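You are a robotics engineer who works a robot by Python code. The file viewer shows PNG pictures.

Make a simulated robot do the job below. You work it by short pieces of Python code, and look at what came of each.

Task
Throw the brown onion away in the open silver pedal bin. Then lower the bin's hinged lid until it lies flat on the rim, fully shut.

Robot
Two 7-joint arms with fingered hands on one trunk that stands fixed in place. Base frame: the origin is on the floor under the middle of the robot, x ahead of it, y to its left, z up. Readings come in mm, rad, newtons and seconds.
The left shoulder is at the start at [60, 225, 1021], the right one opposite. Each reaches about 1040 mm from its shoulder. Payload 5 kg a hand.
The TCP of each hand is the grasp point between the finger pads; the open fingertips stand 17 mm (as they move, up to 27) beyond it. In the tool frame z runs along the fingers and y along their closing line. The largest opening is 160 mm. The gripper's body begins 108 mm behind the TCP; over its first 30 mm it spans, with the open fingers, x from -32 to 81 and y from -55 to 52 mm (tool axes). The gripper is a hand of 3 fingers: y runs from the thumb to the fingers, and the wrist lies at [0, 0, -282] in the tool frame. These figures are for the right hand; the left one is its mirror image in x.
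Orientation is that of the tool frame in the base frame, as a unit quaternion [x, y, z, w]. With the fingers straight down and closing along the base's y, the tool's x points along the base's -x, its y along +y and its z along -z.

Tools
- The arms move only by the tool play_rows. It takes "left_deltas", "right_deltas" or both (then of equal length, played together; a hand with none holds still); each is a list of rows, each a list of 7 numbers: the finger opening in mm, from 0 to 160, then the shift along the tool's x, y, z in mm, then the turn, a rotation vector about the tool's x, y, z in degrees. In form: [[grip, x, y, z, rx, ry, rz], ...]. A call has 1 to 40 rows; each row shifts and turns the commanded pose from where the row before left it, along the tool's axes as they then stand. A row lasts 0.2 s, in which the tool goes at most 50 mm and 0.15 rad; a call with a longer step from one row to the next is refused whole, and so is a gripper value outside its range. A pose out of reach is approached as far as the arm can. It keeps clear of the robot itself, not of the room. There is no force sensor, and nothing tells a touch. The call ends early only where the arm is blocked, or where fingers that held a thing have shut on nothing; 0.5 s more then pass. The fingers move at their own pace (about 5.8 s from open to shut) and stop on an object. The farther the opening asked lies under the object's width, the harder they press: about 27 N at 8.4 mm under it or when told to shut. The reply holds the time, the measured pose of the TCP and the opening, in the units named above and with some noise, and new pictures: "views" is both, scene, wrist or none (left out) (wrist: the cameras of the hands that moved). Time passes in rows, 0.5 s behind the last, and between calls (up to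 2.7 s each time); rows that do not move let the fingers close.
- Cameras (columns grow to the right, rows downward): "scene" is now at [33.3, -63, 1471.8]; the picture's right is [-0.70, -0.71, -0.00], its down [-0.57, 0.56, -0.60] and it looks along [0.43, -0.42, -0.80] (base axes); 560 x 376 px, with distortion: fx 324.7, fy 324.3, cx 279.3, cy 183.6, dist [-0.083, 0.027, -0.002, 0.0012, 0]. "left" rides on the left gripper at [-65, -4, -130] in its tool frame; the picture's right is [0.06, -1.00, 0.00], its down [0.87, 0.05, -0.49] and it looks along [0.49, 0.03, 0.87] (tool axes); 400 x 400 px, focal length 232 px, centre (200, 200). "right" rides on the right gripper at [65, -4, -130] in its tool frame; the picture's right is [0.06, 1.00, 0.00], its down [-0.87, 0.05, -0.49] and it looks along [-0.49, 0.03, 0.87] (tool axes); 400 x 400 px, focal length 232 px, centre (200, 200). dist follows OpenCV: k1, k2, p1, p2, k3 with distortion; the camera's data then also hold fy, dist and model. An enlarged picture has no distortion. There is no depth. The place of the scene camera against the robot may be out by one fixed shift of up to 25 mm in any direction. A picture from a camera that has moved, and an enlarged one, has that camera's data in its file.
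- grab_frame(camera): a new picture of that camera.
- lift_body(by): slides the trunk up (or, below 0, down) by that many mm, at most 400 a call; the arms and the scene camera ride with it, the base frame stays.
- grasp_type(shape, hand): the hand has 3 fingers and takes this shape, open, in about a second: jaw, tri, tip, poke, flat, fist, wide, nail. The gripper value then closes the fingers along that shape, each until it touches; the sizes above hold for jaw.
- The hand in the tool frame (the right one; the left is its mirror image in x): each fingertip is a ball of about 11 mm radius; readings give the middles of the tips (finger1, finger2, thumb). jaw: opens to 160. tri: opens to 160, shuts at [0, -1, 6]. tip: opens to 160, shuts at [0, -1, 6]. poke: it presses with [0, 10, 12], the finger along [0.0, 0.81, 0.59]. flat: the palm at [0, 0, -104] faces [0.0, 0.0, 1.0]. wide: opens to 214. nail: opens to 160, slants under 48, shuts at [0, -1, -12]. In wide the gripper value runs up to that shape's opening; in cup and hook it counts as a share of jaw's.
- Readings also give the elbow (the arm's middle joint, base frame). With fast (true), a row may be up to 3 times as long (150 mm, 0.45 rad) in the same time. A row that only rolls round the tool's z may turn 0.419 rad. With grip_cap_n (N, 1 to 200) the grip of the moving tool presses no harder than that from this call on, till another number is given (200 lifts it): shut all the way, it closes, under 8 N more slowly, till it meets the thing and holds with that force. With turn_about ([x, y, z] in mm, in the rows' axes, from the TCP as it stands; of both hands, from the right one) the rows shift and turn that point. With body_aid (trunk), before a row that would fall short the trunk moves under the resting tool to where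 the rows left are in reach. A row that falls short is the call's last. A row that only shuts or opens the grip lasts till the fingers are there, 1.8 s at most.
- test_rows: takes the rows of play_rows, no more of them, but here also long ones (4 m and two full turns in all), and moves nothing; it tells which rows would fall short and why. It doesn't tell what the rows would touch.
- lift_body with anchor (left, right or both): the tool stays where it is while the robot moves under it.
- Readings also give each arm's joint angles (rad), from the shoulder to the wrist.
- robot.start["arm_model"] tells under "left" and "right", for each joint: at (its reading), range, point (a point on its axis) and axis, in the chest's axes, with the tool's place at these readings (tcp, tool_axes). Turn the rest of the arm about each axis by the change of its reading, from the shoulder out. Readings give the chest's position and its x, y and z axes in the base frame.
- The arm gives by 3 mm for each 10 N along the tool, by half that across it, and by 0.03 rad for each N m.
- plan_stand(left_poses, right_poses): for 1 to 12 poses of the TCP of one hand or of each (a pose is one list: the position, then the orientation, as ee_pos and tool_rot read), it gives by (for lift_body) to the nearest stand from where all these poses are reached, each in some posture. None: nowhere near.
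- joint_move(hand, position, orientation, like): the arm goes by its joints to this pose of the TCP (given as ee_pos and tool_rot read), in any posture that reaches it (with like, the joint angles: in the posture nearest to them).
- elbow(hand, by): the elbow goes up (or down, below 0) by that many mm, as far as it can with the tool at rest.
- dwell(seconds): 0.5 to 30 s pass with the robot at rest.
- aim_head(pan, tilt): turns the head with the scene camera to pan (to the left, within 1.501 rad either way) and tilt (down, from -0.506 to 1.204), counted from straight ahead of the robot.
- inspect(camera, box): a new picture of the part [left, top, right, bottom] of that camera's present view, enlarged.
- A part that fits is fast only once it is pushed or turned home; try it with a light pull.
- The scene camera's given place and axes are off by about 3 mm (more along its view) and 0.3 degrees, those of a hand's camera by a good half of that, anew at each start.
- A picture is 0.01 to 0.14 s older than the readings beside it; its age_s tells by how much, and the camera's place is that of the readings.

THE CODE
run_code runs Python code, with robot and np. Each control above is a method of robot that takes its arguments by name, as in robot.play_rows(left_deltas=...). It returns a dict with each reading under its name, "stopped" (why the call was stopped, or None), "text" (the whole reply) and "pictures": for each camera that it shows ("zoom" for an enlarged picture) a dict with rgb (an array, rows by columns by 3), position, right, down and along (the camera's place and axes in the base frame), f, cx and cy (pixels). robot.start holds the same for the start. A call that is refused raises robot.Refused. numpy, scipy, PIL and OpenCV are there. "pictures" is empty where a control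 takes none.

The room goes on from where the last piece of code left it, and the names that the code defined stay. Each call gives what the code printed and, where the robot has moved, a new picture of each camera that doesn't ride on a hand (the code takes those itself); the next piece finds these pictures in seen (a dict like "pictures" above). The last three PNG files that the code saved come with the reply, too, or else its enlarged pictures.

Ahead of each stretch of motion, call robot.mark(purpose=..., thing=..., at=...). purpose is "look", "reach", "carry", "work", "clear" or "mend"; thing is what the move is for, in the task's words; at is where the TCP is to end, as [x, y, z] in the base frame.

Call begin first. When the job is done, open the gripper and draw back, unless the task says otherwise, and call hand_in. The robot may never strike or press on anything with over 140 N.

Request:
begin()

```text
The code runs in /workdir/runs/start0.
t: 0.0
left_ee_pos: [585.8, -103.4, 826.1]
left_tool_rot: [0.0, 1.0, 0.0, 0.0]
left_grip_width: 160.0
left_shape: jaw
left_fingertips: [[-14.9, 91.1, 6.3], [14.4, 91.1, 6.2], [-0.5, -92.3, 5.2]]
left_joint angles: [-0.799, 0.998, -0.377, 1.417, -0.279, 1.114, 1.812]
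left_elbow: [317.9, 57.9, 1281.4]
right_ee_pos: [70.3, -685.6, 782.7]
right_tool_rot: [0.001, 1.0, 0.0, 0.0]
right_grip_width: 159.7
right_shape: jaw
right_fingertips: [[14.8, 90.1, 6.8], [-15.3, 90.7, 7.4], [-0.3, -91.8, 5.1]]
right_joint angles: [0.717, 0.309, -0.979, 2.042, 0.302, 0.716, 2.541]
right_elbow: [148.3, -462.1, 1335.7]
trunk travel left (down, up): [-409.0, 181.0]
chest position: [-0.2, -1.1, 1020.0]
chest axes: [[1.0, 0.0, -0.0001], [0.0, 1.0, 0.0002], [0.0001, -0.0002, 1.0]]
head pan, tilt: [-0.782, 0.927]
at 0 s; pictures: scene
```

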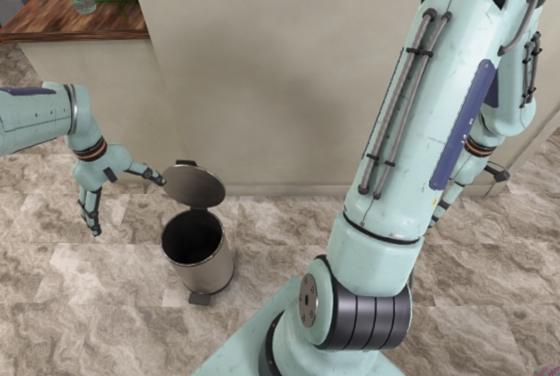

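```python
from PIL import Image
import json
print({k:v for k,v in robot.start.items() if k not in('pictures','text')})
def save(p,name,s=2):
    im=Image.fromarray(p['rgb']); im=im.resize((im.width*s,im.height*s),Image.LANCZOS); im.save(name)
for c in ['scene','left','right']:
    r=robot.grab_frame(camera=c)
    p=r['pictures'][c]
    print(c,{k:v for k,v in p.items() if k!='rgb'})
    save(p,c+'.png')
```

```text
{'stopped': None, 't': 0.0, 'left_ee_pos': [585.8, -103.4, 826.1], 'left_tool_rot': [0.0, 1.0, 0.0, 0.0], 'left_grip_width': 160.0, 'left_shape': 'jaw', 'left_fingertips': [[-14.9, 91.1, 6.3], [14.4, 91.1, 6.2], [-0.5, -92.3, 5.2]], 'left_joint angles': [-0.799, 0.998, -0.377, 1.417, -0.279, 1.114, 1.812], 'left_elbow': [317.9, 57.9, 1281.4], 'right_ee_pos': [70.3, -685.6, 782.7], 'right_tool_rot': [0.001, 1.0, 0.0, 0.0], 'right_grip_width': 159.7, 'right_shape': 'jaw', 'right_fingertips': [[14.8, 90.1, 6.8], [-15.3, 90.7, 7.4], [-0.3, -91.8, 5.1]], 'right_joint angles': [0.717, 0.309, -0.979, 2.042, 0.302, 0.716, 2.541], 'right_elbow': [148.3, -462.1, 1335.7], 'trunk travel left (down, up)': [-409.0, 181.0], 'chest position': [-0.2, -1.1, 1020.0], 'chest axes': [[1.0, 0.0, -0.0001], [0.0, 1.0, 0.0002], [0.0001, -0.0002, 1.0]], 'head pan, tilt': [-0.782, 0.927], 'arm_model': {'left': {'at': [-0.79901, 0.99763, -0.37629, 1.41773, -0.27908, 1.11404, 1.81113], 'range': [[-2.25147, 2.25147], [-1.46608, 2.05949], [-2.56563, 2.56563], [0.03491, 2.56563], [-2.86234, 2.86234], [-2.86234, 2.86234], [-3.00197, 3.00197]], 'point': [[60.0, 166.4, -160.4], [59.9, 225.0, 0.0], [130.5, 179.3, 86.3], [319.2, 58.3, 260.5], [417.0, -1.7, 226.5], [584.5, -102.7, 87.0], [584.5, -102.7, 17.0]], 'axis': [[-0.0001, 0.3431, 0.9393], [0.7167, 0.6551, -0.2392], [-0.5859, 0.3796, -0.716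], [0.5275, 0.8493, 0.0186], [-0.6973, 0.4204, 0.5806], [0.2061, 0.8411, 0.5], [-0.0001, 0.0002, 1.0]], 'slides': [False, False, False, False, False, False, False], 'tcp': [584.5, -102.7, -194.8], 'tool_axes': [[-1.0, 0.0001, -0.0001], [0.0001, 1.0, -0.0002], [0.0001, -0.0002, -1.0]]}, 'right': {'at': [0.71733, 0.30927, -0.97826, 2.04256, 0.30247, 0.71628, 2.5419], 'range': [[-2.25147, 2.25147], [-1.46608, 2.05949], [-2.56563, 2.56563], [0.03491, 2.56563], [-2.86234, 2.86234], [-2.86234, 2.86234], [-3.00197, 3.00197]], 'point': [[60.0, -166.1, -160.3], [59.9, -224.6, 0.1], [87.6, -286.6, 99.7], [146.4, -464.6, 312.8], [125.5, -557.5, 240.5], [69.5, -684.9, 44.6], [69.5, -684.9, -25.4]], 'axis': [[0.0001, 0.3427, -0.9395], [0.6573, 0.7079, 0.2583], [0.2293, -0.5144, 0.8264], [0.9626, -0.0061, -0.2709], [-0.2329, -0.53, -0.8154], [0.715, -0.4889, -0.4998], [0.0001, -0.0007, -1.0]], 'slides': [False, False, False, False, False, False, False], 'tcp': [69.6, -685.1, -237.1], 'tool_axes': [[-1.0, -0.0002, -0.0001], [-0.0002, 1.0, -0.0007], [0.0001, -0.0007, -1.0]]}}}
scene {'position': array([  33.3,  -63. , 1471.8]), 'right': array([-7.047e-01, -7.095e-01, -1.000e-04]), 'down': array([-0.5677,  0.5639, -0.5998]), 'along': array([ 0.4256, -0.4226, -0.8002]), 'f': 324.7, 'cx': 279.3, 'cy': 183.6, 'fy': 324.3, 'dist': array([-0.083 ,  0.027 , -0.002 ,  0.0012,  0.    ]), 'model': 'radial', 'age_s': 0.036}
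left {'position': array([ 651.2, -108. ,  958.1]), 'right': array([-6.190e-02, -9.981e-01,  4.000e-04]), 'down': array([-0.8691,  0.054 ,  0.4915]), 'along': array([-0.4906,  0.03  , -0.8708]), 'f': 231.5, 'cx': 200.0, 'cy': 200.0, 'age_s': 0.032}
right {'position': array([   3.7, -688.7,  914. ]), 'right': array([-0.0631,  0.998 , -0.0011]), 'down': array([0.8682, 0.0554, 0.493 ]), 'along': array([ 0.492 ,  0.0301, -0.87  ]), 'f': 231.5, 'cx': 200.0, 'cy': 200.0, 'age_s': 0.035}
at 0 s; pictures: scene.png, left.png, right.png
```

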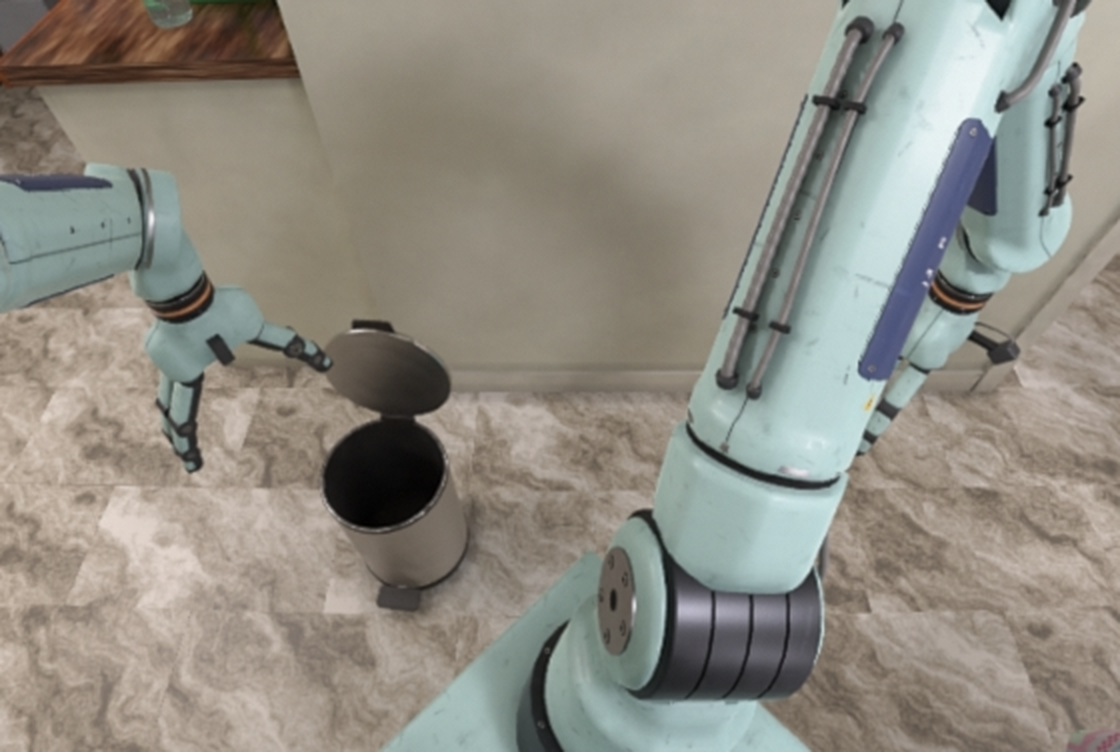

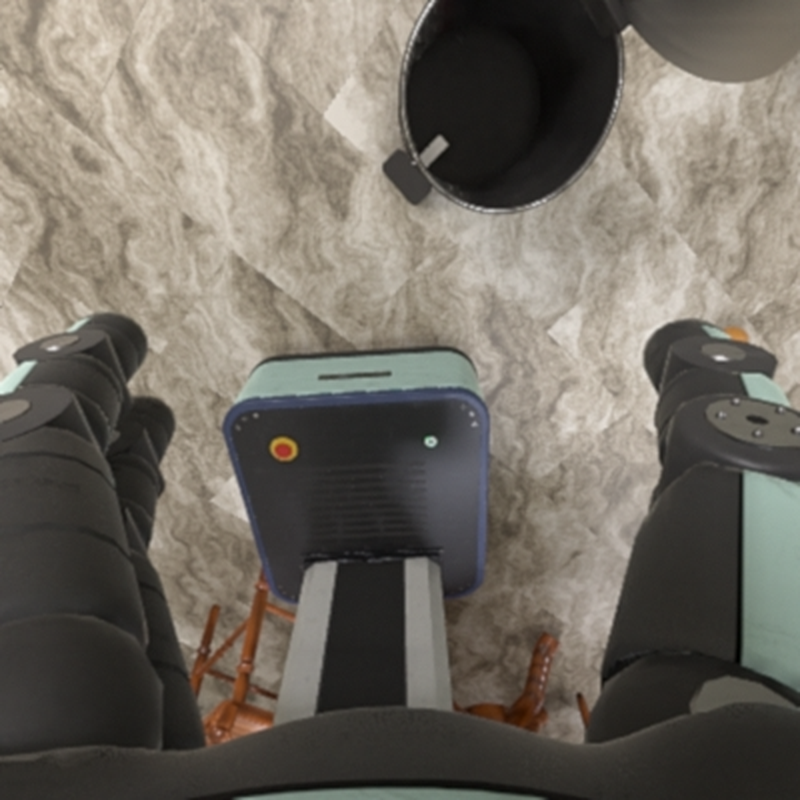

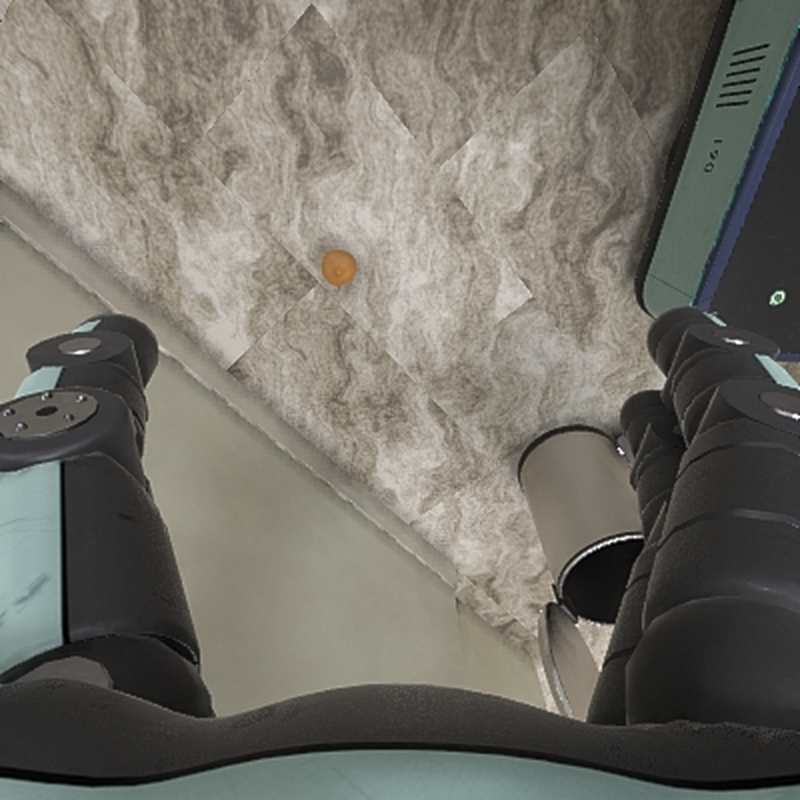

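```python
import cv2
from scipy.spatial.transform import Rotation as R
def ray(p,u,v):
    if 'dist' in p and p['dist'] is not None and np.any(p['dist']):
        K=np.array([[p['f'],0,p['cx']],[0,p.get('fy',p['f']),p['cy']],[0,0,1]])
        x,y=cv2.undistortPoints(np.array([[[u,v]]],float),K,np.array(p['dist']))[0,0]
    else:
        x=(u-p['cx'])/p['f']; y=(v-p['cy'])/p.get('fy',p['f'])
    d=np.array(p['along'])+x*np.array(p['right'])+y*np.array(p['down'])
    return np.array(p['position']),d/np.linalg.norm(d)
def atz(p,u,v,z):
    o,d=ray(p,u,v); return o+d*(z-o[2])/d[2]
def proj(p,X):
    X=np.atleast_2d(X)-p['position']
    c=np.stack([X@p['right'],X@p['down'],X@p['along']],1)
    K=np.array([[p['f'],0,p['cx']],[0,p.get('fy',p['f']),p['cy']],[0,0,1]])
    dist=np.array(p['dist']) if p.get('dist') is not None else np.zeros(5)
    return cv2.projectPoints(c.astype(float),np.zeros(3),np.zeros(3),K,dist.astype(float))[0][:,0]
def tri(rays):
    A=np.zeros((3,3));b=np.zeros(3)
    for o,d in rays:
        M=np.eye(3)-np.outer(d,d);A+=M;b+=M@o
    X=np.linalg.solve(A,b)
    return X,[np.linalg.norm(np.cross(X-o,d)) for o,d in rays]
def zoom(c,box,name):
    r=robot.inspect(camera=c,box=box); p=r['pictures']['zoom']; Image.fromarray(p['rgb']).save(name)
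    print(name,p['rgb'].shape,{k:v for k,v in p.items() if k!='rgb'}); return p
P0={c:robot.grab_frame(camera=c)['pictures'][c] for c in ['scene','left','right']}
zr=zoom('right',[140,104,200,164],'zr.png')
zl=zoom('left',[335,135,399,199],'zl.png')
zs=zoom('scene',[130,150,270,320],'zs.png')
```

```text
zr.png (400, 400, 3) {'position': array([   3.7, -688.7,  914. ]), 'right': array([-0.0631,  0.998 , -0.0011]), 'down': array([0.8682, 0.0554, 0.493 ]), 'along': array([ 0.492 ,  0.0301, -0.87  ]), 'f': 1543.2, 'cx': 400.0, 'cy': 640.0, 'age_s': 0.035}
zl.png (400, 400, 3) {'position': array([ 651.2, -108. ,  958.1]), 'right': array([-6.190e-02, -9.981e-01,  4.000e-04]), 'down': array([-0.8691,  0.054 ,  0.4915]), 'along': array([-0.4906,  0.03  , -0.8708]), 'f': 1446.8, 'cx': -843.8, 'cy': 406.2, 'age_s': 0.032}
zs.png (375, 560, 3) {'position': array([  33.3,  -63. , 1471.8]), 'right': array([-7.047e-01, -7.095e-01, -1.000e-04]), 'down': array([-0.5677,  0.5639, -0.5998]), 'along': array([ 0.4256, -0.4226, -0.8002]), 'f': 694.1, 'cx': 455.0, 'cy': 72.8, 'age_s': 0.036}
at 0 s; pictures: zr.png, zl.png, zs.png
```

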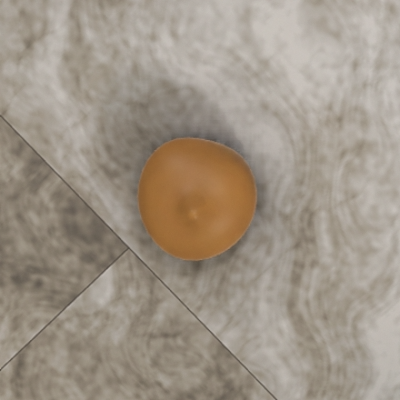

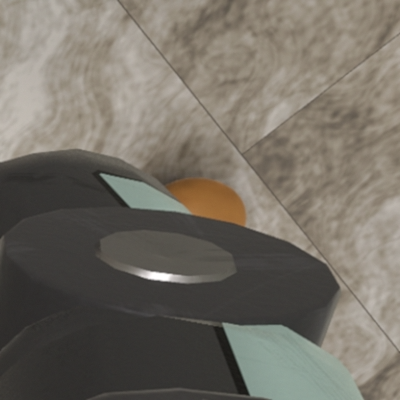

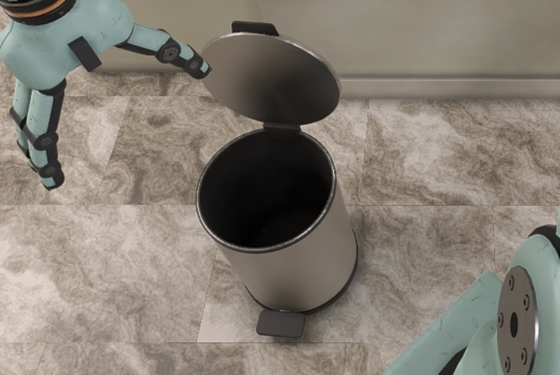

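```python
print(tri([ray(zr,128,250),ray(zl,244,153)]))
print(tri([ray(zr,197.5,199),ray(zl,201,215)]))
print(atz(zr,197.5,199,33))
zs2=zoom('scene',[150,152,240,272],'zs2.png')
zl2=zoom('left',[180,0,400,130],'zl2.png')
zr2=zoom('right',[220,200,380,370],'zr2.png')
for n,p in [('zs2',zs2),('zl2',zl2),('zr2',zr2)]: save(p,n+'.png',2)
```

```text
(array([ 265.23381118, -836.59485003,    1.30936786]), [np.float64(1.5925716914920984), np.float64(1.592571691492054)])
(array([ 229.51714724, -795.98662591,   27.87588157]), [np.float64(6.661387802943458), np.float64(6.661387802943283)])
[ 223.50513651 -790.41153068   33.        ]
zs2.png (375, 560, 3) {'position': array([  33.3,  -63. , 1471.8]), 'right': array([-7.047e-01, -7.095e-01, -1.000e-04]), 'down': array([-0.5677,  0.5639, -0.5998]), 'along': array([ 0.4256, -0.4226, -0.8002]), 'f': 994.6, 'cx': 542.5, 'cy': 97.9, 'age_s': 0.036}
zl2.png (400, 400, 3) {'position': array([ 651.2, -108. ,  958.1]), 'right': array([-6.190e-02, -9.981e-01,  4.000e-04]), 'down': array([-0.8691,  0.054 ,  0.4915]), 'along': array([-0.4906,  0.03  , -0.8708]), 'f': 420.9, 'cx': 36.4, 'cy': 363.6, 'age_s': 0.032}
zr2.png (400, 400, 3) {'position': array([   3.7, -688.7,  914. ]), 'right': array([-0.0631,  0.998 , -0.0011]), 'down': array([0.8682, 0.0554, 0.493 ]), 'along': array([ 0.492 ,  0.0301, -0.87  ]), 'f': 544.7, 'cx': -35.3, 'cy': 0.0, 'age_s': 0.035}
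at 0 s; pictures: zs2.png, zl2.png, zr2.png
```

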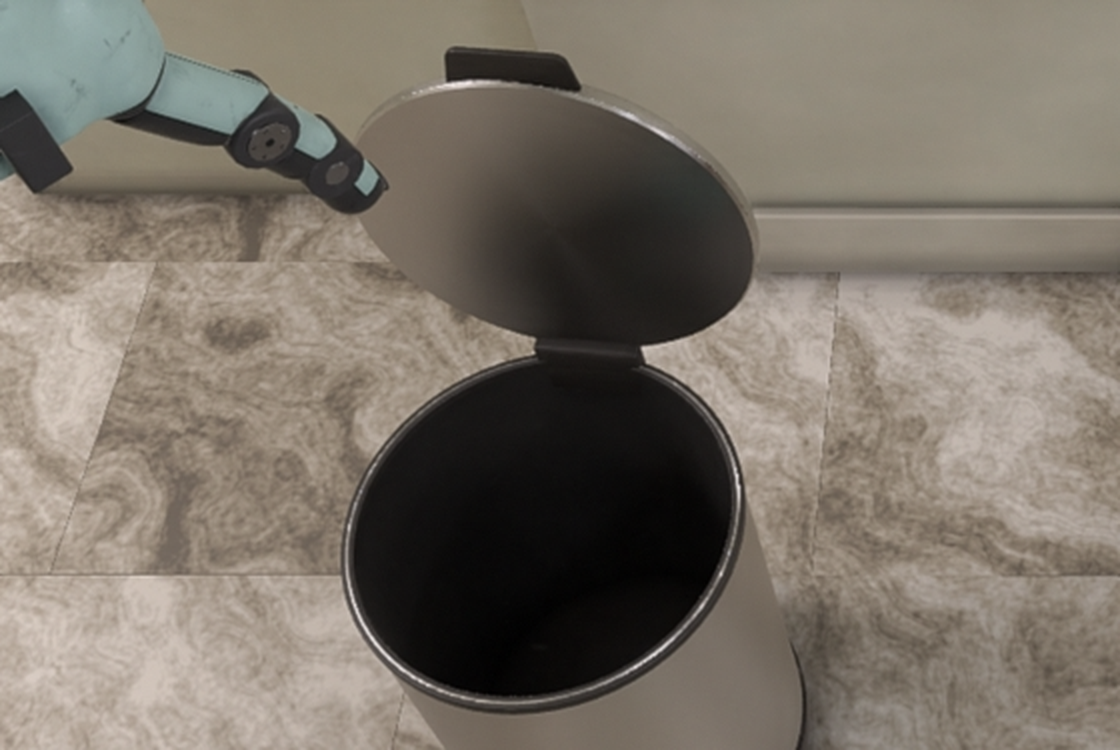

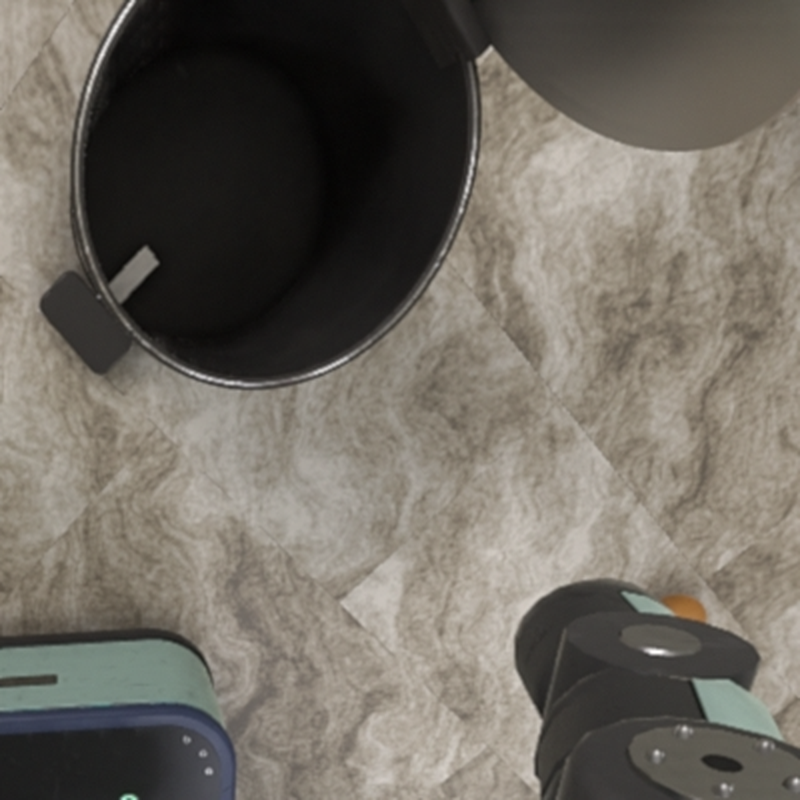

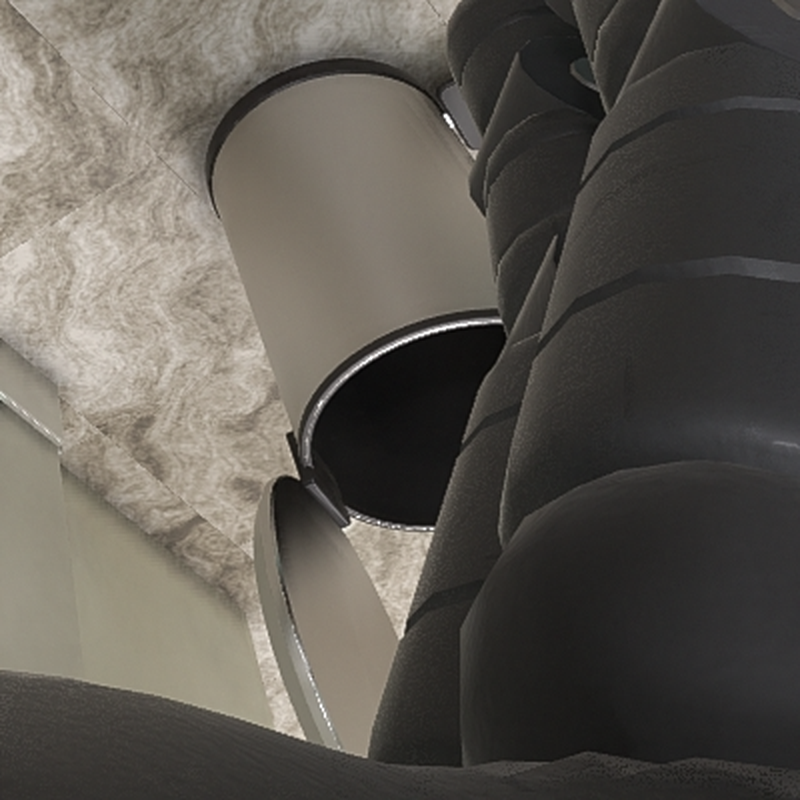

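```python
from scipy.optimize import least_squares
rim={'s':[(347,540),(360,490),(400,428),(470,378),(530,358),(660,370),(715,420),(740,485),(730,555),(690,620),(620,672),(500,703),(430,688),(380,648),(352,600)],
'l':[(128,5),(95,70),(77,150),(80,230),(105,295),(150,346),(200,375),(250,384),(320,370),(390,322),(440,255),(468,190),(477,120),(474,70)],
'r':[(500,320),(450,324),(400,340),(350,372),(320,405),(307,445),(360,522),(400,528),(430,528)]}
cams={'s':zs2,'l':zl2,'r':zr2}
def fitc(P):
    A=np.c_[2*P[:,:2],np.ones(len(P))];b=(P[:,:2]**2).sum(1);s=np.linalg.lstsq(A,b,rcond=None)[0]
    r=np.sqrt(s[2]+s[0]**2+s[1]**2);return s[:2].round(1),round(r,1),np.std(np.linalg.norm(P[:,:2]-s[:2],axis=1)).round(2)
for z in [300,320,340,360,380,400]:
    print(z,[fitc(np.array([atz(cams[k],u/2,v/2,z) for u,v in rim[k]])) for k in 'slr'])
# floor features
print('wall base right cam',[atz(P0['right'],u/2,v/2,0).round() for u,v in [(0,178),(230,372),(455,570)]])
print('wall base scene',[atz(zs2,u/2,v/2,0).round() for u,v in [(760,272),(1119,273),(50,192),(310,194)]])
print('tile corners scene',[atz(zs2,u/2,v/2,0).round() for u,v in [(153,262),(52,573),(812,576),(838,272)]])
print('tile corners left',[atz(zl2,u/2,v/2,0).round() for u,v in [(341,602),(520,355)]], atz(P0['left'],324/2,117/2,0))
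print('tile corners right',atz(P0['right'],531/2,296/2,0),atz(P0['right'],440/2,167/2,0))
print('tile scene zs',atz(zs,199,343,0),atz(zs,494,205,0))
print('base',[atz(P0['left'],u/2,v/2,20).round() for u,v in [(258,362),(465,350)]],[atz(P0['right'],u/2,v/2,20).round() for u,v in [(636,290),(718,10)]])
```

```text
300 [(array([ 719.5, -244.2]), np.float64(127.5), np.float64(0.83)), (array([ 688.8, -242. ]), np.float64(129.5), np.float64(0.66)), (array([ 736.4, -197.3]), np.float64(129.6), np.float64(1.92))]
320 [(array([ 707.8, -241.1]), np.float64(125.4), np.float64(0.82)), (array([ 687.7, -237.9]), np.float64(125.5), np.float64(0.64)), (array([ 712.5, -213.3]), np.float64(125.4), np.float64(1.86))]
340 [(array([ 696.1, -238. ]), np.float64(123.2), np.float64(0.8)), (array([ 686.5, -233.8]), np.float64(121.6), np.float64(0.62)), (array([ 688.7, -229.3]), np.float64(121.2), np.float64(1.8))]
360 [(array([ 684.4, -234.9]), np.float64(121.0), np.float64(0.79)), (array([ 685.4, -229.8]), np.float64(117.6), np.float64(0.6)), (array([ 664.8, -245.3]), np.float64(116.9), np.float64(1.74))]
380 [(array([ 672.7, -231.8]), np.float64(118.8), np.float64(0.77)), (array([ 684.2, -225.7]), np.float64(113.7), np.float64(0.58)), (array([ 640.9, -261.3]), np.float64(112.7), np.float64(1.67))]
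400 [(array([ 661. , -228.7]), np.float64(116.7), np.float64(0.76)), (array([ 683.1, -221.6]), np.float64(109.8), np.float64(0.56)), (array([ 617.1, -277.3]), np.float64(108.5), np.float64(1.61))]
wall base right cam [array([  111., -1399.,     0.]), array([  474., -1034.,     0.]), array([1069., -465.,    0.])]
wall base scene [array([ 961., -573.,    0.]), array([ 733., -801.,   -0.]), array([1495., -163.,    0.]), array([1323., -333.,    0.])]
tile corners scene [array([1356., -191.,    0.]), array([1135.,   22.,    0.]), array([ 699., -413.,    0.]), array([ 912., -622.,    0.])]
tile corners left [array([ 264., -409.,    0.]), array([ 529., -570.,    0.])] [692.73887375  23.556109     0.        ]
tile corners right [ 263.75266848 -409.17795624    0.        ] [  44.27188806 -616.40928972    0.        ]
tile scene zs [694.71351305  20.43297582   0.        ] [ 480.54626363 -634.47500903    0.        ]
base [array([239., 233.,  20.]), array([ 239., -226.,   20.])] [array([ 233., -213.,   20.]), array([-193., -224.,   20.])]
at 0 s; pictures: none, as the robot has not moved
```

```python
lid={'s':[(360,140),(385,107),(430,88),(500,83),(580,98),(650,128),(710,175),(745,225),(753,260),(740,305),(700,332),(650,345),(530,337),(470,315),(410,275),(370,235)],
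'l':[(497,50),(530,88),(580,125),(630,145),(680,151),(740,141),(797,116)],
'r':[(290,476),(274,490),(273,530),(283,590),(305,665),(335,740),(400,637),(370,570),(345,527)]}
def res(x):
    c=x[:3];r=x[3];sh=x[4:7];lc=x[7:10];az,el,lr=x[10:13]
    n=np.array([np.cos(az)*np.cos(el),np.sin(az)*np.cos(el),np.sin(el)])
    out=[]
    t=np.linspace(0,2*np.pi,1441)
    e1=np.cross(n,[0,0,1]);e1/=np.linalg.norm(e1);e2=np.cross(n,e1)
    C1=c+r*np.c_[np.cos(t),np.sin(t),0*t]; C2=lc+lr*(np.outer(np.cos(t),e1)+np.outer(np.sin(t),e2))
    for k in 'slr':
        s=sh if k=='s' else 0
        for C,pts in((C1,rim[k]),(C2,lid[k])):
            uv=proj(cams[k],C-s)*2
            for q in pts:
                d=uv-q;i=np.argmin((d**2).sum(1))%1440;tt=uv[i+1]-uv[i];tt/=np.linalg.norm(tt)
                out.append(d[i,0]*tt[1]-d[i,1]*tt[0])
    out+=list((proj(zs,np.array([692.7,23.6,0])-sh)[0]-[199,343]))
    out+=list(sh/12)
    return np.array(out)
s=least_squares(res,[687,-233,338,122,0,0,0,790,-360,465,2.25,0.2,125],diff_step=None,x_scale=[1]*10+[.01,.01,1])
x=s.x;print(x.round(3),np.degrees(x[10:12]),np.std(s.fun))
sh=x[4:7]
def sray(p,u,v):
    o,d=ray(p,u,v);return o+sh,d
lc=x[7:10];az,el=x[10:12];n=np.array([np.cos(az)*np.cos(el),np.sin(az)*np.cos(el),np.sin(el)])
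def onlid(r_,off=0):
    o,d=r_;return o+d*((lc-n*off-o)@n)/(d@n)
for q in [(446,50),(565,58),(580,88),(446,78)]:
    print('tab',q,onlid(sray(zs2,q[0]/2,q[1]/2),0).round(),onlid(sray(zs2,q[0]/2,q[1]/2),8).round())
print('hinge R',tri([sray(zs2,640/2,353/2),ray(zr2,306/2,482/2),ray(zl2,482/2,50/2)]))
print('hinge L',tri([sray(zs2,537/2,345/2),ray(zr2,346/2,523/2)]))
zs3=zoom('scene',[165,152,225,182],'zs3.png');save(zs3,'zs3.png',2)
zr3=zoom('right',[255,285,335,365],'zr3.png');save(zr3,'zr3.png',2)
zs4=zoom('scene',[180,195,220,220],'zs4.png');save(zs4,'zs4.png',2)
```

```text
[ 6.86041e+02 -2.33157e+02  3.43538e+02  1.21161e+02 -3.04100e+00
  2.31800e+00 -8.31700e+00  7.69046e+02 -3.34476e+02  4.76162e+02
  2.27300e+00  7.30000e-02  1.24279e+02] [130.22346183   4.199121  ] 2.2660295039545995
tab (446, 50) [ 800. -323.  624.] [ 808. -325.  615.]
tab (565, 58) [ 748. -366.  624.] [ 756. -369.  615.]
tab (580, 88) [ 744. -368.  601.] [ 752. -371.  592.]
tab (446, 78) [ 803. -318.  602.] [ 811. -320.  592.]
hinge R (array([ 735.6601105 , -346.57027899,  354.55279661]), [np.float64(1.4252476514065489), np.float64(0.6067309943962139), np.float64(1.037836048942187)])
hinge L (array([ 785.82426542, -302.26910377,  355.07375167]), [np.float64(1.3170696240010835), np.float64(1.3170696240009971)])
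zs3.png (375, 560, 3) {'position': array([  33.3,  -63. , 1471.8]), 'right': array([-7.047e-01, -7.095e-01, -1.000e-04]), 'down': array([-0.5677,  0.5639, -0.5998]), 'along': array([ 0.4256, -0.4226, -0.8002]), 'f': 2973.3, 'cx': 1058.9, 'cy': 340.7, 'age_s': 0.036}
zr3.png (400, 400, 3) {'position': array([   3.7, -688.7,  914. ]), 'right': array([-0.0631,  0.998 , -0.0011]), 'down': array([0.8682, 0.0554, 0.493 ]), 'along': array([ 0.492 ,  0.0301, -0.87  ]), 'f': 1157.4, 'cx': -275.0, 'cy': -425.0, 'age_s': 0.035}
zs4.png (375, 560, 3) {'position': array([  33.3,  -63. , 1471.8]), 'right': array([-7.047e-01, -7.095e-01, -1.000e-04]), 'down': array([-0.5677,  0.5639, -0.5998]), 'along': array([ 0.4256, -0.4226, -0.8002]), 'f': 4456.8, 'cx': 1377.3, 'cy': -144.2, 'age_s': 0.036}
at 0 s; pictures: zs3.png, zr3.png, zs4.png
```

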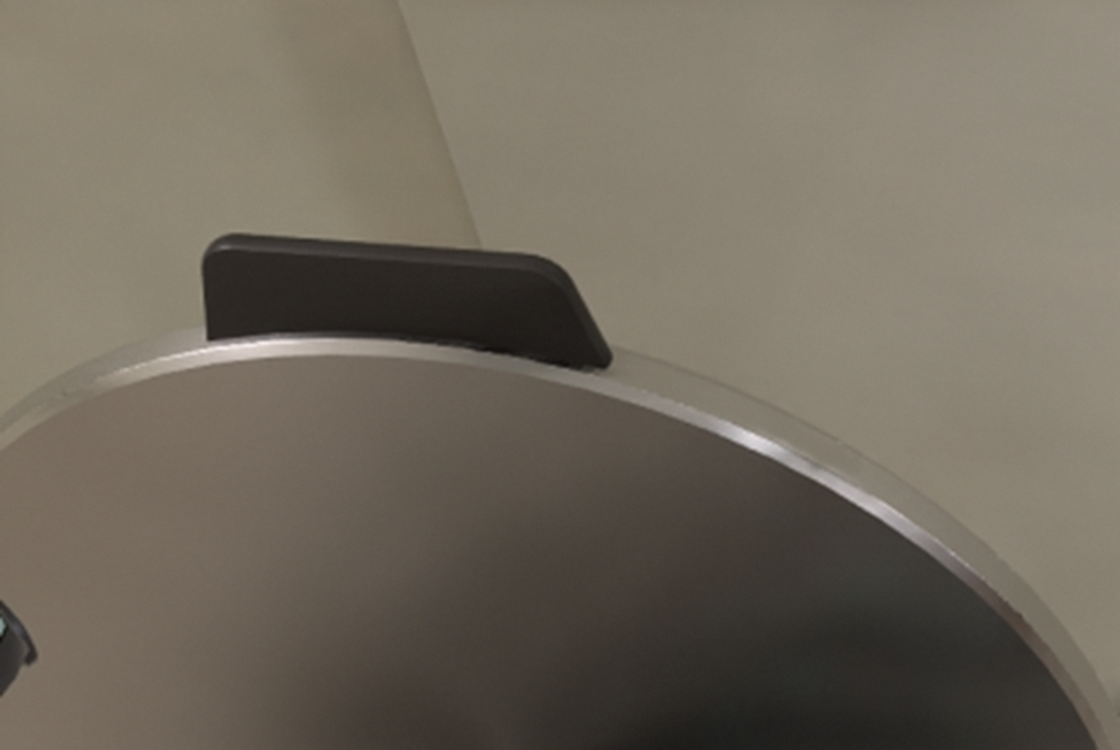

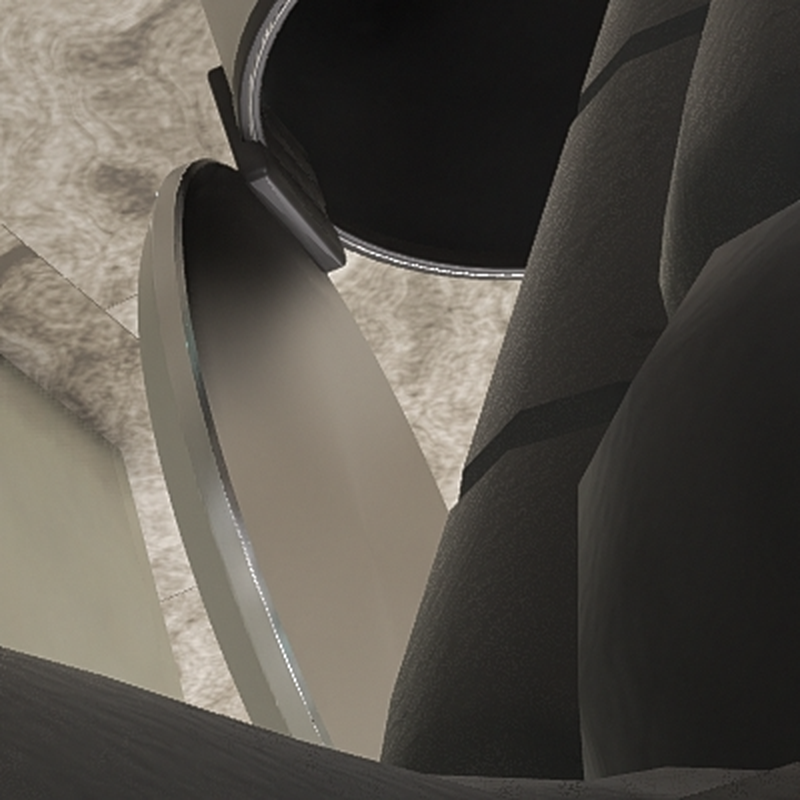

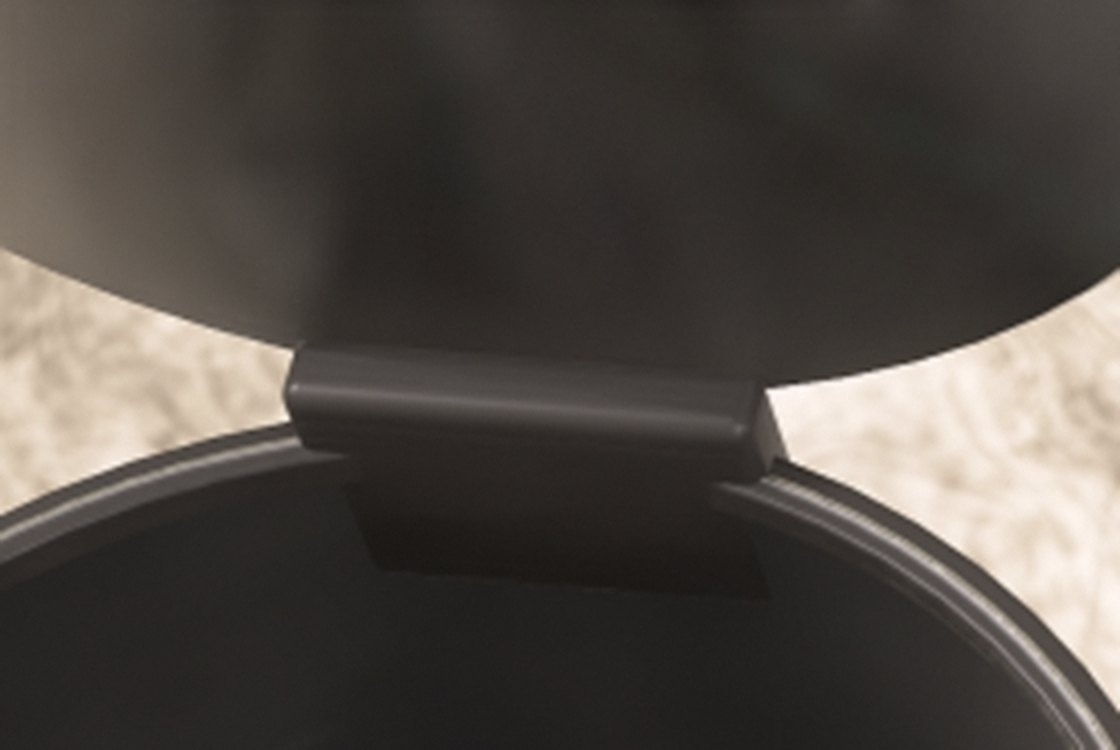

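```python
ON=np.array([224.,-791,33])
BC=np.array([686.,-233,342])
F=np.array([np.cos(np.radians(130.3)),np.sin(np.radians(130.3)),0]); UP=np.array([0,0,1.])
AX=np.cross(F,UP)  # rotating about +AX lifts the lid
H=BC-F*123+UP*8
Rdown=R.from_quat([0,1,0,0])
def lidpose(a,rad=266,off=6,lean=0):
    a=np.radians(a); er=F*np.cos(a)+UP*np.sin(a); en=-F*np.sin(a)+UP*np.cos(a)
    b=a+np.radians(lean); z=-(F*np.cos(b)+UP*np.sin(b)); y=-(-F*np.sin(b)+UP*np.cos(b))
    Rm=R.from_matrix(np.c_[np.cross(y,z),y,z])
    return H+er*rad+en*off-z*6,Rm
def pl(p,r): return list(map(float,p))+list(map(float,r.as_quat()))
Lp=[pl(*lidpose(a)) for a in (95,70,45,20,0)]
print(np.round(Lp,2))
Rp=[pl(ON,Rdown),pl(BC+[0,0,90],Rdown),pl(BC-[0,0,90],Rdown)]
print(robot.plan_stand(right_poses=Rp)['text'])
print(robot.plan_stand(left_poses=Lp)['text'])
print(robot.plan_stand(left_poses=Lp,right_poses=Rp+Rp[:2])['text'])
AM=robot.start['arm_model']
def fk(h,q,chest):
    m=AM[h];Rm=np.eye(3);t=np.zeros(3);pts=[]
    for i in range(7):
        p=np.array(m['point'][i]);a=np.array(m['axis'][i])
        pts.append(Rm@p+t)
        Ri=R.from_rotvec(a/np.linalg.norm(a)*(q[i]-m['at'][i])).as_matrix()
        t=t+Rm@(p-Ri@p);Rm=Rm@Ri
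    return Rm@np.array(m['tcp'])+t+chest,R.from_matrix(Rm@np.array(m['tool_axes']).T),np.array(pts)+chest
def ik(h,p,r,q0,chest):
    q=np.array(q0,float);rg=np.array(AM[h]['range'])
    def e(q):
        a,b,_=fk(h,q,chest);return np.r_[(p-a)/300,(r*b.inv()).as_rotvec()]
    for it in range(60):
        e0=e(q)
        if np.linalg.norm(e0)<1e-3:break
        J=np.array([(e0-e(q+np.eye(7)[i]*1e-4))/1e-4 for i in range(7)]).T
        dq=J.T@np.linalg.solve(J@J.T+1e-3*np.eye(6),e0)
        dq*=min(1,0.15/np.abs(dq).max());q=np.clip(q+dq,rg[:,0],rg[:,1])
    return q,np.linalg.norm(e(q))
np.set_printoptions(suppress=True,precision=2,linewidth=170)
for dz in (-300,-360):
    ch=np.array([0,0,1020+dz]);print(dz)
    q=AM['right']['at']
    for p in [ON+[0,0,200],ON,[350,-500,400],BC+[0,0,90],BC-[0,0,90]]:
        q,e=ik('right',np.array(p),Rdown,q,ch);print('R',np.array(p),q,round(e,3),fk('right',q,ch)[2][3].round())
    q=AM['left']['at']
    for a in (95,70,45,20,0):
        q,e=ik('left',*lidpose(a),q,ch);print('L',a,q,round(e,3),fk('left',q,ch)[2][3].round())
```

```text
[[ 7.8475e+02 -3.4945e+02  6.2044e+02 -3.4000e-01  9.4000e-01  4.0000e-02
  -2.0000e-02]
 [ 7.0903e+02 -2.6016e+02  6.0765e+02 -3.4000e-01  9.2000e-01 -1.6000e-01
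   6.0000e-02]
 [ 6.4390e+02 -1.8336e+02  5.4658e+02 -3.2000e-01  8.7000e-01 -3.6000e-01
   1.3000e-01]
 [ 6.0157e+02 -1.3344e+02  4.4867e+02 -2.8000e-01  7.7000e-01 -5.4000e-01
   2.0000e-01]
 [ 5.8963e+02 -1.1936e+02  3.5600e+02 -2.4000e-01  6.6000e-01 -6.6000e-01
   2.4000e-01]]
by: -400.0
by: None
by: None
-300
R [ 224. -791.  233.] [ 0.91  1.03 -0.68  1.42  0.66  0.71  2.66] 0.0 [ 262. -567.  788.]
R [ 224. -791.   33.] [ 1.07  1.51 -0.65  0.89  0.72  0.71  2.79] 0.0 [ 231. -566.  590.]
R [ 350 -500  400] [-0.06  0.66 -1.01  2.24  0.79  0.44  3.  ] 0.001 [ 324. -345. 1001.]
R [ 686. -233.  432.] [-0.42  2.06 -2.38  1.41  1.01  2.54  3.  ] 0.056 [407. -51. 609.]
R [ 686. -233.  252.] [-0.45  2.06 -2.03  1.31  1.41  1.87  3.  ] 0.512 [401. -45. 601.]
L 95 [-0.76  1.51 -0.38  0.22 -0.41  1.74  2.38] 0.52 [363. -29. 801.]
L 70 [-0.74  1.24 -0.29  0.73 -0.26  1.24  2.52] 0.0 [357.  18. 898.]
L 45 [-0.48  0.85  0.02  1.83  0.06 -0.11  2.67] 0.0 [350. 162. 994.]
L 20 [ 0.02  1.16  0.26  2.12 -0.14 -1.11  2.84] 0.0 [443. 265. 841.]
L 0 [ 0.26  1.59  0.22  1.85 -0.52 -1.51  2.97] 0.001 [450. 298. 646.]
-360
R [ 224. -791.  233.] [ 0.85  0.91 -0.73  1.5   0.59  0.77  2.67] 0.0 [ 261. -554.  777.]
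R [ 224. -791.   33.] [ 1.03  1.34 -0.62  1.11  0.73  0.67  2.72] 0.0 [ 247. -577.  597.]
R [ 350 -500  400] [-0.32  0.67 -1.32  2.24  0.67  0.66  3.  ] 0.001 [ 315. -290.  966.]
R [ 686. -233.  432.] [-0.5   1.94 -2.28  1.4   0.86  2.49  3.  ] 0.001 [412. -36. 601.]
R [ 686. -233.  252.] [-0.43  2.06 -2.23  1.39  1.33  2.15  3.  ] 0.43 [406. -51. 545.]
L 95 [-0.78  1.45 -0.38  0.22 -0.44  1.8   2.35] 0.555 [358. -26. 767.]
L 70 [-0.74  1.24 -0.3   0.56 -0.33  1.45  2.45] 0.0 [357.  16. 836.]
L 45 [-0.55  0.75 -0.01  1.81  0.06  0.03  2.65] 0.0 [319. 169. 964.]
L 20 [-0.01  1.01  0.3   2.19 -0.1  -1.03  2.84] 0.0 [420. 274. 835.]
L 0 [ 0.24  1.46  0.26  1.99 -0.45 -1.5   2.93] 0.0 [454. 308. 638.]
at 0 s; pictures: scene
```

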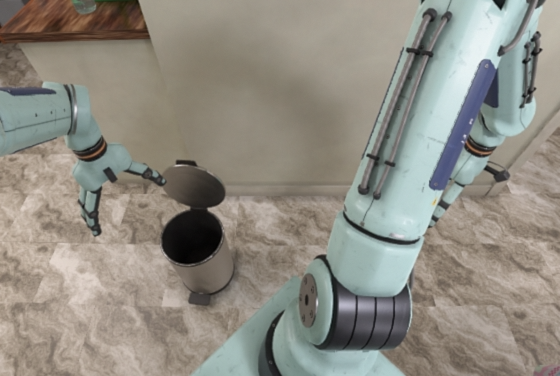

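```python
def lidposeR(a,rad=262,off=6,side=30,lean=0):
    a=np.radians(a); er=F*np.cos(a)+UP*np.sin(a); en=-F*np.sin(a)+UP*np.cos(a)
    b=a+np.radians(lean); z=-(F*np.cos(b)+UP*np.sin(b)); y=(-F*np.sin(b)+UP*np.cos(b))
    s=np.radians(side); z=z*np.cos(s)+AX*np.sin(s)
    Rm=R.from_matrix(np.c_[np.cross(y,z),y,z])
    return H+er*rad+en*off-z*5.5,Rm
def yaw(d): return R.from_euler('z',d,degrees=True)*Rdown
print(AX)
for dz in (-300,-350):
  for side in (20,30,40):
    ch=np.array([0,0,1020+dz]);print(dz,side)
    q=AM['right']['at']
    for p,yw in [(ON+[0,0,200],60),(ON,80),([350,-500,400],150),(BC+[0,0,90],200),(BC-[0,0,90],200)]:
        q,e=ik('right',np.array(p),yaw(yw),q,ch)
        if side==20:print('R',np.array(p),q,round(e,3),fk('right',q,ch)[2][3].round())
    for a,rad in ((95,310),(95,262),(70,262),(45,262),(20,262),(0,262),(0,320)):
        q,e=ik('right',*lidposeR(a,rad,side=side),q,ch);print('lid',a,rad,q,round(e,3),fk('right',q,ch)[2][3].round(),fk('right',q,ch)[2][5].round())
Rp=[pl(ON,yaw(80)),pl(BC+[0,0,90],yaw(200)),pl(BC-[0,0,90],yaw(200))]
print(robot.plan_stand(right_poses=Rp)['text'],robot.plan_stand(right_poses=Rp[:1])['text'])
for side in (20,30,40):
    Lp=[pl(*lidposeR(a,rad,side=side)) for a,rad in ((95,310),(95,262),(70,262),(45,262),(20,262),(0,262),(0,320))]
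    print(side,robot.plan_stand(right_poses=Lp)['text'],robot.plan_stand(right_poses=Rp+Lp)['text'])
```

```text
[ 0.76  0.65 -0.  ]
-300 20
R [ 224. -791.  233.] [ 1.04  0.96 -0.45  1.42  0.37  0.61  1.85] 0.0 [ 223. -584.  804.]
R [ 224. -791.   33.] [ 1.19  1.44 -0.35  0.89  0.28  0.6   1.64] 0.0 [ 198. -585.  604.]
R [ 350 -500  400] [ 0.28  0.47 -0.56  2.24 -0.1   0.29  1.29] 0.0 [ 258. -416. 1015.]
R [ 686. -233.  432.] [-0.18  0.95 -0.33  1.41 -0.36  0.94  1.04] 0.0 [ 404. -247.  930.]
R [ 686. -233.  252.] [-0.06  1.27 -0.3   1.28 -0.29  0.7   1.1 ] 0.0 [ 454. -243.  803.]
lid 95 310 [ 0.17  0.84 -0.04  0.77 -0.45  1.57  0.19] 0.0 [ 379. -360.  926.] [ 727. -433.  927.]
lid 95 262 [ 0.2   0.84 -0.02  0.9  -0.39  1.4   0.23] 0.0 [ 378. -367.  924.] [ 725. -430.  879.]
lid 70 262 [-0.29  0.51 -0.34  1.79 -0.59  0.47  1.02] 0.0 [ 283. -289. 1050.] [ 577. -256.  852.]
lid 45 262 [-1.21  1.22 -1.23  2.22 -0.39 -0.32  1.82] 0.0 [229.  55. 957.] [ 450. -107.  730.]
lid 20 262 [-1.6   2.05 -1.11  2.19  0.16 -0.21  1.97] 0.0 [ 85. 172. 650.] [369. -11. 538.]
lid 0 262 [-1.84  2.06 -0.9   1.91 -0.54  0.34  2.66] 0.608 [ -1. 166. 639.] [306. 128. 464.]
lid 0 320 [-1.5   2.06 -0.66  1.83 -1.45  0.97  2.99] 0.014 [109. 166. 633.] [309.  63. 359.]
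-300 30
lid 95 310 [ 0.3   0.73  0.12  1.   -0.3   1.29  0.22] 0.0 [ 344. -398.  948.] [ 691. -461.  906.]
lid 95 262 [ 0.34  0.75  0.13  1.1  -0.25  1.15  0.24] 0.0 [ 347. -405.  939.] [ 689. -458.  858.]
lid 70 262 [-0.15  0.45 -0.25  1.9  -0.37  0.21  0.86] 0.0 [ 269. -323. 1051.] [ 547. -291.  832.]
lid 45 262 [-1.03  0.97 -1.03  2.33  0.18 -0.63  1.2 ] 0.0 [ 264.  -36. 1012.] [ 425. -147.  715.]
lid 20 262 [-1.32  1.72 -0.88  2.3   0.99 -0.88  1.27] 0.0 [188. 155. 769.] [347. -55. 530.]
lid 0 262 [-1.28  2.06 -0.67  1.95  1.74 -1.17  0.87] 0.001 [181. 149. 627.] [326. -30. 356.]
lid 0 320 [-1.38  2.01 -0.57  1.94  1.88 -1.21  0.77] 0.0 [147. 163. 647.] [288.  14. 356.]
-300 40
lid 95 310 [ 0.49  0.68  0.32  1.18 -0.16  1.06  0.2 ] 0.0 [ 314. -437.  951.] [ 659. -486.  878.]
lid 95 262 [ 0.52  0.71  0.33  1.25 -0.12  0.95  0.18] 0.0 [ 319. -446.  937.] [ 656. -483.  830.]
lid 70 262 [ 0.24  0.43  0.13  1.98 -0.03  0.02  0.48] 0.0 [ 256. -386. 1034.] [ 522. -325.  805.]
lid 45 262 [-0.28  0.62 -0.24  2.4   0.51 -1.01  0.55] 0.0 [ 315. -269. 1029.] [ 407. -189.  695.]
lid 20 262 [-0.41  1.23 -0.21  2.37  1.17 -2.04  0.95] 0.0 [ 422. -119.  864.] [ 333. -102.  521.]
lid 0 262 [-0.51  1.71 -0.31  2.03  1.67 -2.43  1.21] 0.0 [408. -22. 694.] [313. -78. 356.]
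lid 0 320 [-0.63  1.75 -0.22  2.04  1.83 -2.45  1.25] 0.0 [379.  21. 692.] [275. -34. 356.]
-350 20
R [ 224. -791.  233.] [ 1.    0.86 -0.48  1.49  0.32  0.65  1.86] 0.0 [ 221. -573.  795.]
R [ 224. -791.   33.] [ 1.17  1.3  -0.33  1.08  0.28  0.56  1.62] 0.0 [ 204. -597.  612.]
R [ 350 -500  400] [ 0.18  0.35 -0.62  2.24 -0.26  0.43  1.36] 0.0 [ 220. -400.  997.]
R [ 686. -233.  432.] [-0.18  0.87 -0.28  1.4  -0.46  1.05  1.05] 0.0 [ 387. -259.  904.]
R [ 686. -233.  252.] [-0.06  1.16 -0.25  1.34 -0.39  0.75  1.14] 0.0 [ 443. -254.  793.]
lid 95 310 [ 0.15  0.86 -0.02  0.59 -0.55  1.78  0.13] 0.0 [ 386. -353.  871.] [ 727. -433.  927.]
lid 95 262 [ 0.18  0.82  0.    0.79 -0.48  1.56  0.21] 0.0 [ 376. -363.  880.] [ 725. -430.  879.]
lid 70 262 [-0.23  0.44 -0.22  1.74 -0.69  0.63  1.01] 0.001 [ 262. -308. 1009.] [ 577. -256.  852.]
lid 45 262 [-1.3   1.23 -1.39  2.21 -0.96 -0.34  2.38] 0.0 [199.  68. 911.] [ 450. -107.  730.]
lid 20 262 [-1.63  2.02 -1.21  2.25 -0.34 -0.25  2.41] 0.0 [ 76. 175. 616.] [369. -11. 538.]
lid 0 262 [-1.69  2.06 -0.9   1.97 -1.15  0.45  3.  ] 0.254 [ 50. 171. 591.] [337.  70. 407.]
lid 0 320 [-1.64  2.06 -0.75  1.94 -1.3   0.76  2.98] 0.001 [ 62. 170. 587.] [309.  60. 356.]
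-350 30
lid 95 310 [ 0.28  0.72  0.13  0.9  -0.37  1.44  0.21] 0.0 [ 343. -391.  905.] [ 692. -461.  906.]
lid 95 262 [ 0.31  0.72  0.14  1.02 -0.31  1.28  0.24] 0.0 [ 341. -399.  901.] [ 689. -458.  858.]
lid 70 262 [-0.1   0.38 -0.15  1.85 -0.51  0.37  0.91] 0.0 [ 243. -335. 1012.] [ 547. -291.  832.]
lid 45 262 [-1.2   1.01 -1.26  2.32 -0.2  -0.52  1.54] 0.0 [220.  -4. 968.] [ 425. -147.  715.]
lid 20 262 [-1.5   1.83 -1.08  2.36  0.59 -0.66  1.61] 0.0 [123. 174. 685.] [347. -55. 530.]
lid 0 262 [-1.44  2.06 -0.76  2.07  1.65 -0.95  0.88] 0.002 [132. 163. 584.] [326. -30. 356.]
lid 0 320 [-1.54  2.   -0.66  2.07  1.82 -0.98  0.73] 0.0 [ 93. 173. 607.] [288.  14. 356.]
-350 40
lid 95 310 [ 0.45  0.65  0.3   1.1  -0.21  1.18  0.21] 0.001 [ 310. -427.  914.] [ 658. -486.  877.]
lid 95 262 [ 0.48  0.67  0.32  1.19 -0.16  1.05  0.2 ] 0.0 [ 312. -436.  904.] [ 656. -483.  830.]
lid 70 262 [ 0.2   0.35  0.12  1.94 -0.15  0.15  0.57] 0.0 [ 231. -377. 1002.] [ 522. -325.  805.]
lid 45 262 [-0.62  0.54 -0.58  2.4   0.4  -0.81  0.64] 0.0 [ 263. -224. 1019.] [ 407. -189.  695.]
lid 20 262 [-0.74  1.18 -0.48  2.44  1.09 -1.73  1.02] 0.0 [356. -37. 869.] [ 333. -102.  521.]
lid 0 262 [-0.81  1.7  -0.47  2.15  1.6  -2.04  1.18] 0.0 [345.  60. 682.] [313. -78. 356.]
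lid 0 320 [-0.91  1.71 -0.37  2.16  1.74 -2.05  1.16] 0.0 [312.  90. 687.] [276. -34. 356.]
by: -400.0 by: -400.0
20 by: -200.0 by: None
30 by: -200.0 by: -300.0
40 by: -200.0 by: -300.0
at 0 s; pictures: scene
```

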